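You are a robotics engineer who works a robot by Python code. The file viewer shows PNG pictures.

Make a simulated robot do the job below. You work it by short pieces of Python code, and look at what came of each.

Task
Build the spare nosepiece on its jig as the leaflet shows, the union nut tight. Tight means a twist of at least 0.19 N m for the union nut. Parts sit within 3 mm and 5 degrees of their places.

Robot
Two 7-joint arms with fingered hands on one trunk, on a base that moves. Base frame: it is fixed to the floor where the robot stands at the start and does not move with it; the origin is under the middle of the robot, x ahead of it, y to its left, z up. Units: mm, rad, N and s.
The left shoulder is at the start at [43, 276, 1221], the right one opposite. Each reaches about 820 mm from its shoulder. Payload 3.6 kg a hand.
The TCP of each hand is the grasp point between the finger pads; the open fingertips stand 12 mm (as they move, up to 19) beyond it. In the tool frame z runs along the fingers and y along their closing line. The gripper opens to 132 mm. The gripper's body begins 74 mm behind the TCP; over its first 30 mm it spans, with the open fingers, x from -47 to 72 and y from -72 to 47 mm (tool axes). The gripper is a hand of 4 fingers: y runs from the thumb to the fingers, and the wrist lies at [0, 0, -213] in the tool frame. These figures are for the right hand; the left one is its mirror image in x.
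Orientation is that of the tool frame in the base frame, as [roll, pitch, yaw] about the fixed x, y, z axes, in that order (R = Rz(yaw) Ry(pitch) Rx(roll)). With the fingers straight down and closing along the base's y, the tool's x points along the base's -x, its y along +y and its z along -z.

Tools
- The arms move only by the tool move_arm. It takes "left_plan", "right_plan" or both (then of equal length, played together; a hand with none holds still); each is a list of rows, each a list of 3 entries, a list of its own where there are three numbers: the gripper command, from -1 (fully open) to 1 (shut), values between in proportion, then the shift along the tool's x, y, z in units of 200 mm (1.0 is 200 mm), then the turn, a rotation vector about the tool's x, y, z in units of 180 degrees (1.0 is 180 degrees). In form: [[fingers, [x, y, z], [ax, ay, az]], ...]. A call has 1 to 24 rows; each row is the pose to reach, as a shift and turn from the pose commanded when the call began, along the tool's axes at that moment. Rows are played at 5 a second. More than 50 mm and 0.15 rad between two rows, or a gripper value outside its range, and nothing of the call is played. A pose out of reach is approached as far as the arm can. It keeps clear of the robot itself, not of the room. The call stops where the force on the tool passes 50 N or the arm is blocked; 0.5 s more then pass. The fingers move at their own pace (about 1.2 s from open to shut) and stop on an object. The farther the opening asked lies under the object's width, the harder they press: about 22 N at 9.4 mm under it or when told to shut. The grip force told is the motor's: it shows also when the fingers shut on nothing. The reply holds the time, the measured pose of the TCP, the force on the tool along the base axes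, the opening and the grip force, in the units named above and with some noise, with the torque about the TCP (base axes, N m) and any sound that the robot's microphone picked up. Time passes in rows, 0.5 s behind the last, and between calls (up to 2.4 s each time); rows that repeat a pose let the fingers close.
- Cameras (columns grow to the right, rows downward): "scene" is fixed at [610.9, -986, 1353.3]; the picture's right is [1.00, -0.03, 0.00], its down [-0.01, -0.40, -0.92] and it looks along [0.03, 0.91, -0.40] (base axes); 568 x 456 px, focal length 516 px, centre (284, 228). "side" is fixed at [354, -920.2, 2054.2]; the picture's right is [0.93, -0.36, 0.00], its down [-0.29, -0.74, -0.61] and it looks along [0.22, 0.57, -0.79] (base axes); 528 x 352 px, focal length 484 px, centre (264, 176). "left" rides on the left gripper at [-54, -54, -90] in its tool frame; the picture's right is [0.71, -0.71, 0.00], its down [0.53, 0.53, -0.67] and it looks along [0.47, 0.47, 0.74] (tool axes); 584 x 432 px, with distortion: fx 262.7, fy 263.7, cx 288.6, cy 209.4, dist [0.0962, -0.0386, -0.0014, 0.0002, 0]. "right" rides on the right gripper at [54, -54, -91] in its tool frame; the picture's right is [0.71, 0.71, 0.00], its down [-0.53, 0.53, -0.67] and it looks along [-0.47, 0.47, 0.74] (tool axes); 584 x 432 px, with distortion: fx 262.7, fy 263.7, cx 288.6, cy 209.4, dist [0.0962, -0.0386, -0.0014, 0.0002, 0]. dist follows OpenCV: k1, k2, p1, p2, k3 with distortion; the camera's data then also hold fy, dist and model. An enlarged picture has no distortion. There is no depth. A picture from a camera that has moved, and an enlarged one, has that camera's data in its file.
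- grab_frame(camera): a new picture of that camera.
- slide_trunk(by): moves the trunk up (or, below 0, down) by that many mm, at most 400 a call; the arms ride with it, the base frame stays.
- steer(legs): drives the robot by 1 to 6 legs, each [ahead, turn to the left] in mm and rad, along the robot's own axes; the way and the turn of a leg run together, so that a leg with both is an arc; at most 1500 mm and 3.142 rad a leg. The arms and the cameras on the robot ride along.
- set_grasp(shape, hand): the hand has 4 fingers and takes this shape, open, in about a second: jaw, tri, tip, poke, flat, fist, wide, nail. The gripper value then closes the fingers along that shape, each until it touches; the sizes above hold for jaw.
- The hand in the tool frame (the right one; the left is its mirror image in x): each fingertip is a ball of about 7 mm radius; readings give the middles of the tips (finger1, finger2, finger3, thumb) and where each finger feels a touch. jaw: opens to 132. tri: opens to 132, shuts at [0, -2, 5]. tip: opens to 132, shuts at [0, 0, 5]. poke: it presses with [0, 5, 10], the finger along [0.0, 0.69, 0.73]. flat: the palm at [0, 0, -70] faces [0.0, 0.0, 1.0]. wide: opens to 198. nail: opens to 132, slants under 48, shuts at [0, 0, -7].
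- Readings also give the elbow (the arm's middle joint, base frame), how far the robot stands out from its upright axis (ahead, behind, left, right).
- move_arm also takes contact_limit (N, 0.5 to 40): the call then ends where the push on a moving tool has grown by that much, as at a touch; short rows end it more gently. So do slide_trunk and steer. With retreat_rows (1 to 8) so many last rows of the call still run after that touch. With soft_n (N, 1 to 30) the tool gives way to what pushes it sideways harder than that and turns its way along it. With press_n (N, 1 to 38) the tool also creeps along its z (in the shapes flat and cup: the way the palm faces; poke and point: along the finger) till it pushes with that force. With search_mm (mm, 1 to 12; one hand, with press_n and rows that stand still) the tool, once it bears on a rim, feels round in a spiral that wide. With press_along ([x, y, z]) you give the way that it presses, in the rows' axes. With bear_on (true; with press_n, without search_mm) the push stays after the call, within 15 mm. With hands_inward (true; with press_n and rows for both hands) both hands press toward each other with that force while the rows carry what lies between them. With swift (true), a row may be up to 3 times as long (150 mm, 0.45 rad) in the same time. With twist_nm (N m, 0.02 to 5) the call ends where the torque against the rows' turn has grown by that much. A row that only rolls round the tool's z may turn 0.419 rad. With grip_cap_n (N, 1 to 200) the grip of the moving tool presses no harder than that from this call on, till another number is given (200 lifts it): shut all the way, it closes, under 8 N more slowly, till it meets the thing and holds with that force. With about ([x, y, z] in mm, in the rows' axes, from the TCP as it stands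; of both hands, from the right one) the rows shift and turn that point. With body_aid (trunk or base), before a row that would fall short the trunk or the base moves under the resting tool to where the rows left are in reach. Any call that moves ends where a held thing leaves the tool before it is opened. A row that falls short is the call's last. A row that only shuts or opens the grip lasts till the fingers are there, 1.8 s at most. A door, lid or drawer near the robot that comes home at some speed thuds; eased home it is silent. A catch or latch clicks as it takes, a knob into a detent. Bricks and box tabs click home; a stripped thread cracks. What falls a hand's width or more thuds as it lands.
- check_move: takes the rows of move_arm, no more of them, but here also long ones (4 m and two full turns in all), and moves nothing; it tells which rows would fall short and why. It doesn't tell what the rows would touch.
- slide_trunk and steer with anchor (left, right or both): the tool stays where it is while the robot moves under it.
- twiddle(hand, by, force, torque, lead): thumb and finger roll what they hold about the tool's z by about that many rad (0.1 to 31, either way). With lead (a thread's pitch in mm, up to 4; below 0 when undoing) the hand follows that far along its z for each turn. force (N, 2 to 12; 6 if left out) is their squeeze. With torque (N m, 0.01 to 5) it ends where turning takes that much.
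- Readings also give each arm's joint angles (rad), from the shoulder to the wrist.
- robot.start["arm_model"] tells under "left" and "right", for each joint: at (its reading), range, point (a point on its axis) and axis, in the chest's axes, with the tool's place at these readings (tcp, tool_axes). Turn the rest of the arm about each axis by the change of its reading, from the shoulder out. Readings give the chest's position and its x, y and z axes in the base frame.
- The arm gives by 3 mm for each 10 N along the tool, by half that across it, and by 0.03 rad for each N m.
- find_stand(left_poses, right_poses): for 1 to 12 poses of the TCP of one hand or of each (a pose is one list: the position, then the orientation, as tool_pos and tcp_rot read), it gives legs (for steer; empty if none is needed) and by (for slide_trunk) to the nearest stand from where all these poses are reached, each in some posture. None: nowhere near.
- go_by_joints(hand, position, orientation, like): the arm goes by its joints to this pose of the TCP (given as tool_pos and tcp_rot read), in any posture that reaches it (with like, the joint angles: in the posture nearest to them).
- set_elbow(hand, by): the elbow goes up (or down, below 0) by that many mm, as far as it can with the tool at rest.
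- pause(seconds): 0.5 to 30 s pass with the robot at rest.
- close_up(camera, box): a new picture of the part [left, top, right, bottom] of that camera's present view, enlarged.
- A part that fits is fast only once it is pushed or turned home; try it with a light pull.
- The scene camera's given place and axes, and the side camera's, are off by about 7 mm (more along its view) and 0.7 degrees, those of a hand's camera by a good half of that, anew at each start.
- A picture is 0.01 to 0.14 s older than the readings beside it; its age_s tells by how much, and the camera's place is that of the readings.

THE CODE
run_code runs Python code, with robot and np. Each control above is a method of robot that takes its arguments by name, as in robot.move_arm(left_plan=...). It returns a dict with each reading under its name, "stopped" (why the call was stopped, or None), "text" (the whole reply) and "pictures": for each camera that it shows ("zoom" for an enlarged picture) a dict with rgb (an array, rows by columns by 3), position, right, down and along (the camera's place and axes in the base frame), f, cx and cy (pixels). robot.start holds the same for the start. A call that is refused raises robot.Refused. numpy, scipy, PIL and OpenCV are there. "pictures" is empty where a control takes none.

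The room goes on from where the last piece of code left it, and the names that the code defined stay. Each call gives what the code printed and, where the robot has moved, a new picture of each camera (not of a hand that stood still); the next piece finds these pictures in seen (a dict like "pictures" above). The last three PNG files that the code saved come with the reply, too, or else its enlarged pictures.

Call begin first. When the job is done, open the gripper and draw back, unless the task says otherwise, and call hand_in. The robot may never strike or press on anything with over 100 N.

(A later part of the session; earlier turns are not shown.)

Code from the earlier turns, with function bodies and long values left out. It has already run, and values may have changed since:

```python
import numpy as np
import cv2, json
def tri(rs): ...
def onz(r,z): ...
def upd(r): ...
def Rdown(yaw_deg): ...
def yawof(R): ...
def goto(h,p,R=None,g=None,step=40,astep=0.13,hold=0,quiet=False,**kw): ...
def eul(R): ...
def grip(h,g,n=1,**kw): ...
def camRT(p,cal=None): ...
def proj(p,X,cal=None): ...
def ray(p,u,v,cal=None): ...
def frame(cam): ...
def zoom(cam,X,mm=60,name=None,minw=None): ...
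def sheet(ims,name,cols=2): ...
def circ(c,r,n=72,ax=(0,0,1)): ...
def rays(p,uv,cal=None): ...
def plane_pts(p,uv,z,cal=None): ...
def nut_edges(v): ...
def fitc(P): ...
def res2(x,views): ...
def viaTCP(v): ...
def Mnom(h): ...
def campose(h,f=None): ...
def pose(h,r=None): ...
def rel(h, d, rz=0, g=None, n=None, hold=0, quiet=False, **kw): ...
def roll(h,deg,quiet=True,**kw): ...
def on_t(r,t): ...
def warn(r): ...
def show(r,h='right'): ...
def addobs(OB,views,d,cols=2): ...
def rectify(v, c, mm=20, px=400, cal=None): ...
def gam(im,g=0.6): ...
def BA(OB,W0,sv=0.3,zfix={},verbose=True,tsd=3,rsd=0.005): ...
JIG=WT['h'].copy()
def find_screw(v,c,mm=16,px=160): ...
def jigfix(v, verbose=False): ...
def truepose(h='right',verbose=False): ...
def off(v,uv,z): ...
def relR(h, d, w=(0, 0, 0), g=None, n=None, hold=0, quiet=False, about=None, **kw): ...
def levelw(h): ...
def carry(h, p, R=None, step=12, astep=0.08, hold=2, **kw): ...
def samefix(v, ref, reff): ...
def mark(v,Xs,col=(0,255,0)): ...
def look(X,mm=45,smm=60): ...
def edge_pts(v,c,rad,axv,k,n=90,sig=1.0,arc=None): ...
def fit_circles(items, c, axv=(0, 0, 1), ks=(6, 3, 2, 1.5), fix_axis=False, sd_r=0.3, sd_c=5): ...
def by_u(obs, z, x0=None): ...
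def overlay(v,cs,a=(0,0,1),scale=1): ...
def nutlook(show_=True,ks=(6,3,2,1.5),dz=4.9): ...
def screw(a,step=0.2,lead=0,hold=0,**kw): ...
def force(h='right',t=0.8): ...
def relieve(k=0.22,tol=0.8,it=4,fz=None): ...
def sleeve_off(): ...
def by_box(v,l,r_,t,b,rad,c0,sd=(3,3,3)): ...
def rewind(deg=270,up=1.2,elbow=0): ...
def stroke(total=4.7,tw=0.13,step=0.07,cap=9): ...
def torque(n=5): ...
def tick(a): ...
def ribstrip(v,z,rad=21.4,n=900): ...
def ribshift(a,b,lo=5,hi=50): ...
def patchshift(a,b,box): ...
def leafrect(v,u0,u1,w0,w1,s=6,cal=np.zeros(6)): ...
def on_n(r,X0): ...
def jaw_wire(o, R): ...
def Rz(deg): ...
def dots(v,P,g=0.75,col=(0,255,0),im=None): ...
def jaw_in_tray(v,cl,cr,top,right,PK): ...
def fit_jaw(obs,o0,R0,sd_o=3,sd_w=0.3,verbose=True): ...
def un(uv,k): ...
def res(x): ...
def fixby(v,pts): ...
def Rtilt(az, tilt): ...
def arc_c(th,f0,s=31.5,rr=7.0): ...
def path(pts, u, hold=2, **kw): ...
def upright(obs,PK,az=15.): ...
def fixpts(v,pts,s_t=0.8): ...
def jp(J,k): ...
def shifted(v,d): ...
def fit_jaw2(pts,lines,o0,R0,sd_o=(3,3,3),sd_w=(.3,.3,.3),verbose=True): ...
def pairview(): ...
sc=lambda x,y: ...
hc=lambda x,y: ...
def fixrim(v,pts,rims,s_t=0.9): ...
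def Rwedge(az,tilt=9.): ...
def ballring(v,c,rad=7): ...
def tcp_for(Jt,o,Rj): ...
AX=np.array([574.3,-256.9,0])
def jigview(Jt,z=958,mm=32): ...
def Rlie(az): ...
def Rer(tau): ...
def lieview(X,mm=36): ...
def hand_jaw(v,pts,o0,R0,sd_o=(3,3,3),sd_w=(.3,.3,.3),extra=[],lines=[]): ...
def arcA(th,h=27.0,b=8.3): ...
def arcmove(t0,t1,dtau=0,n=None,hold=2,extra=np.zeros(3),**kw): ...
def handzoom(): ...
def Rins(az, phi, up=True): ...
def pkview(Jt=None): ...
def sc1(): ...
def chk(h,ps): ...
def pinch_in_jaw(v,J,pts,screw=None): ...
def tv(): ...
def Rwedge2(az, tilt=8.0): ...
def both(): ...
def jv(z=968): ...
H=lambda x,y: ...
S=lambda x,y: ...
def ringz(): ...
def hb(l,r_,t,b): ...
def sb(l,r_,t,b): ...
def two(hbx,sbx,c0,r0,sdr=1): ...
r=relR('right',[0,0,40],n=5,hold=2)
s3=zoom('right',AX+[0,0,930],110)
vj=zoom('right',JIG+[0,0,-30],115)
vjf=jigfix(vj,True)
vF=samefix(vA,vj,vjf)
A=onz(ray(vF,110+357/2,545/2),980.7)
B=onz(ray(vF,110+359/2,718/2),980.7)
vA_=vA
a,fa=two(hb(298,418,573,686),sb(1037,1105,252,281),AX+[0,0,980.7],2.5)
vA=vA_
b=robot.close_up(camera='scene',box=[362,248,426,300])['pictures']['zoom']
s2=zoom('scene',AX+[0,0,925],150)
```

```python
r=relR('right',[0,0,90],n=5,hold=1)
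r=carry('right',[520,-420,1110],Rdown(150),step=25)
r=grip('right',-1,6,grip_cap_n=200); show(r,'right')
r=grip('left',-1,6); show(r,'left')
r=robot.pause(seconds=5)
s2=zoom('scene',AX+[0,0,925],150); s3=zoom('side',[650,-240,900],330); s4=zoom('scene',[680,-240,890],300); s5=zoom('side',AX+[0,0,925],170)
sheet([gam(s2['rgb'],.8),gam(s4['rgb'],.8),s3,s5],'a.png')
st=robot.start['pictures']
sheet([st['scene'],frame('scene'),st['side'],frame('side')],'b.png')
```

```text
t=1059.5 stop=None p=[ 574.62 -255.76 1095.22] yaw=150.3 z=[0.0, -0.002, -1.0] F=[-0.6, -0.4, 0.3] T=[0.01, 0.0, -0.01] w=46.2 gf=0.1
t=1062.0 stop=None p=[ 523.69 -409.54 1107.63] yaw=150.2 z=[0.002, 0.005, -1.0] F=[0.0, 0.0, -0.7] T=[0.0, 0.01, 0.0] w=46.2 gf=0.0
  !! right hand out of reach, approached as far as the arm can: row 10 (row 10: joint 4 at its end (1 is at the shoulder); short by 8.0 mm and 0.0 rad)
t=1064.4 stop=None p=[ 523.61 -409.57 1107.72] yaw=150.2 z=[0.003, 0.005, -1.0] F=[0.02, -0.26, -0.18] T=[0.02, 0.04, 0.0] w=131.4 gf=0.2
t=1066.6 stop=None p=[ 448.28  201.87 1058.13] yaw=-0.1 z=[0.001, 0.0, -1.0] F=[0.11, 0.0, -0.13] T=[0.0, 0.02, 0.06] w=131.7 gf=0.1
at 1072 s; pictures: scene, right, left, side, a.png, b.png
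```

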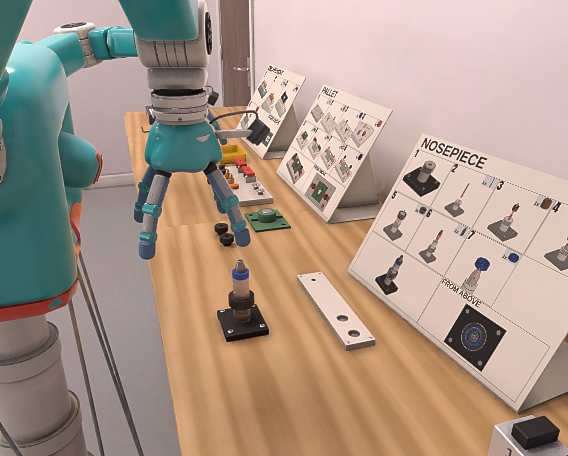

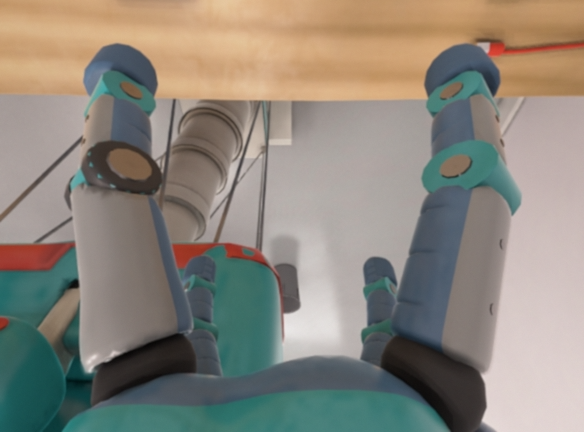

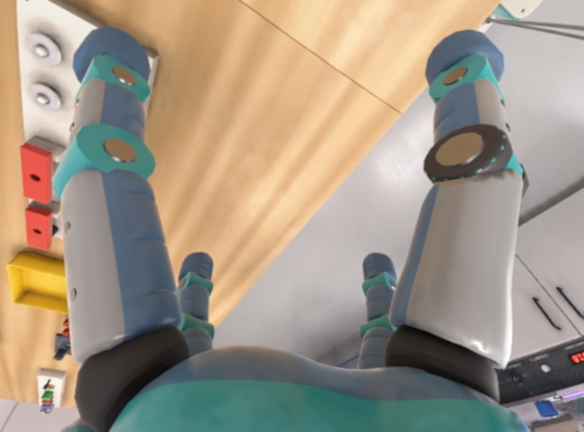

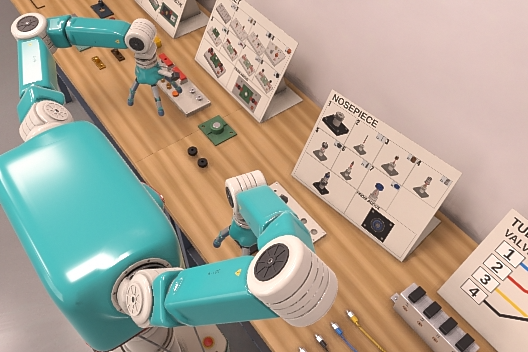

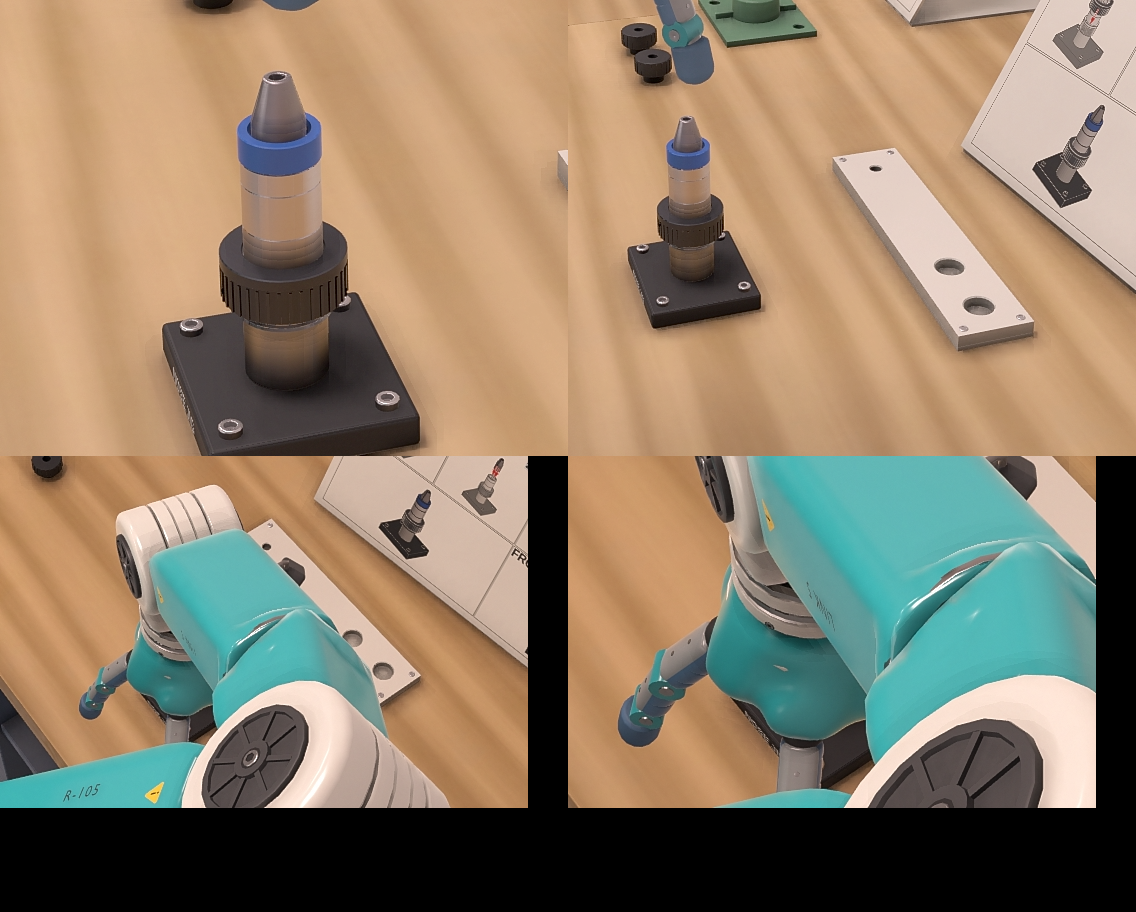

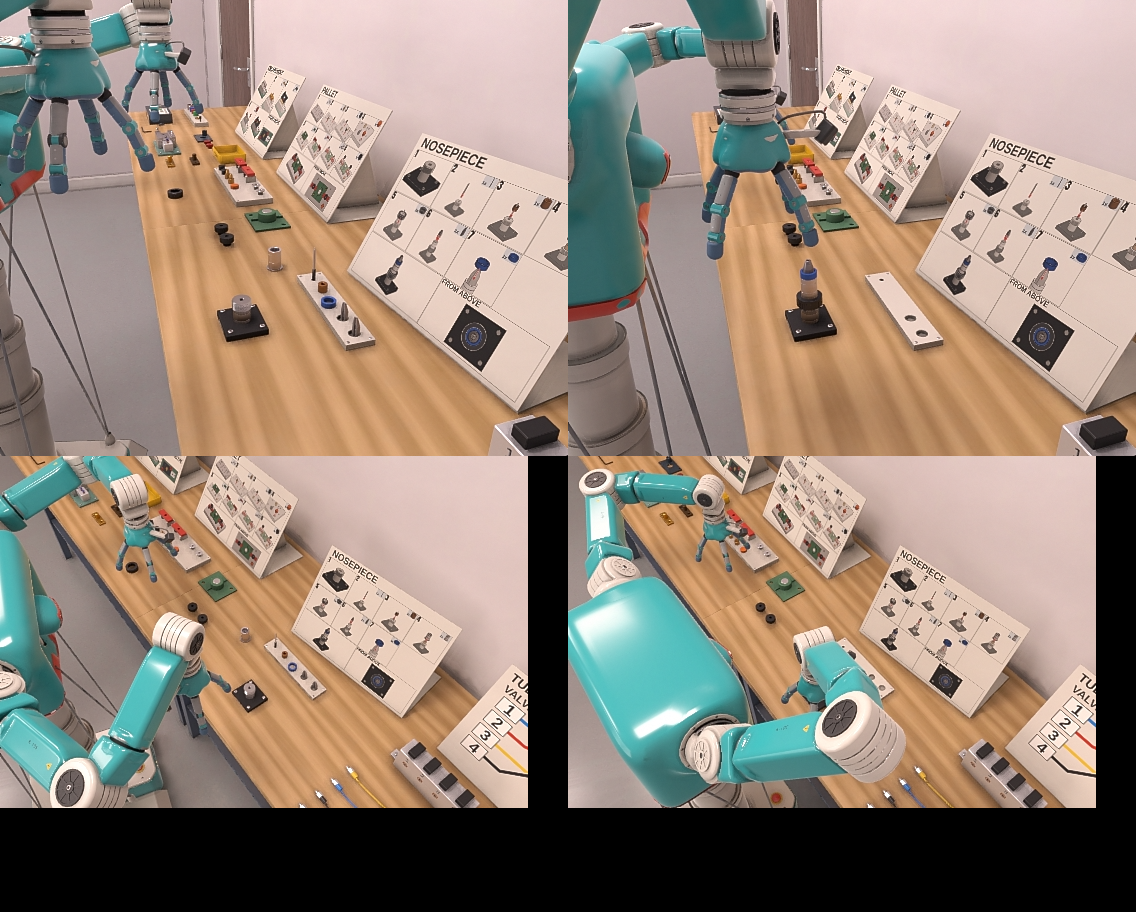

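Request:
hand_in()

```text
Handed in.
```

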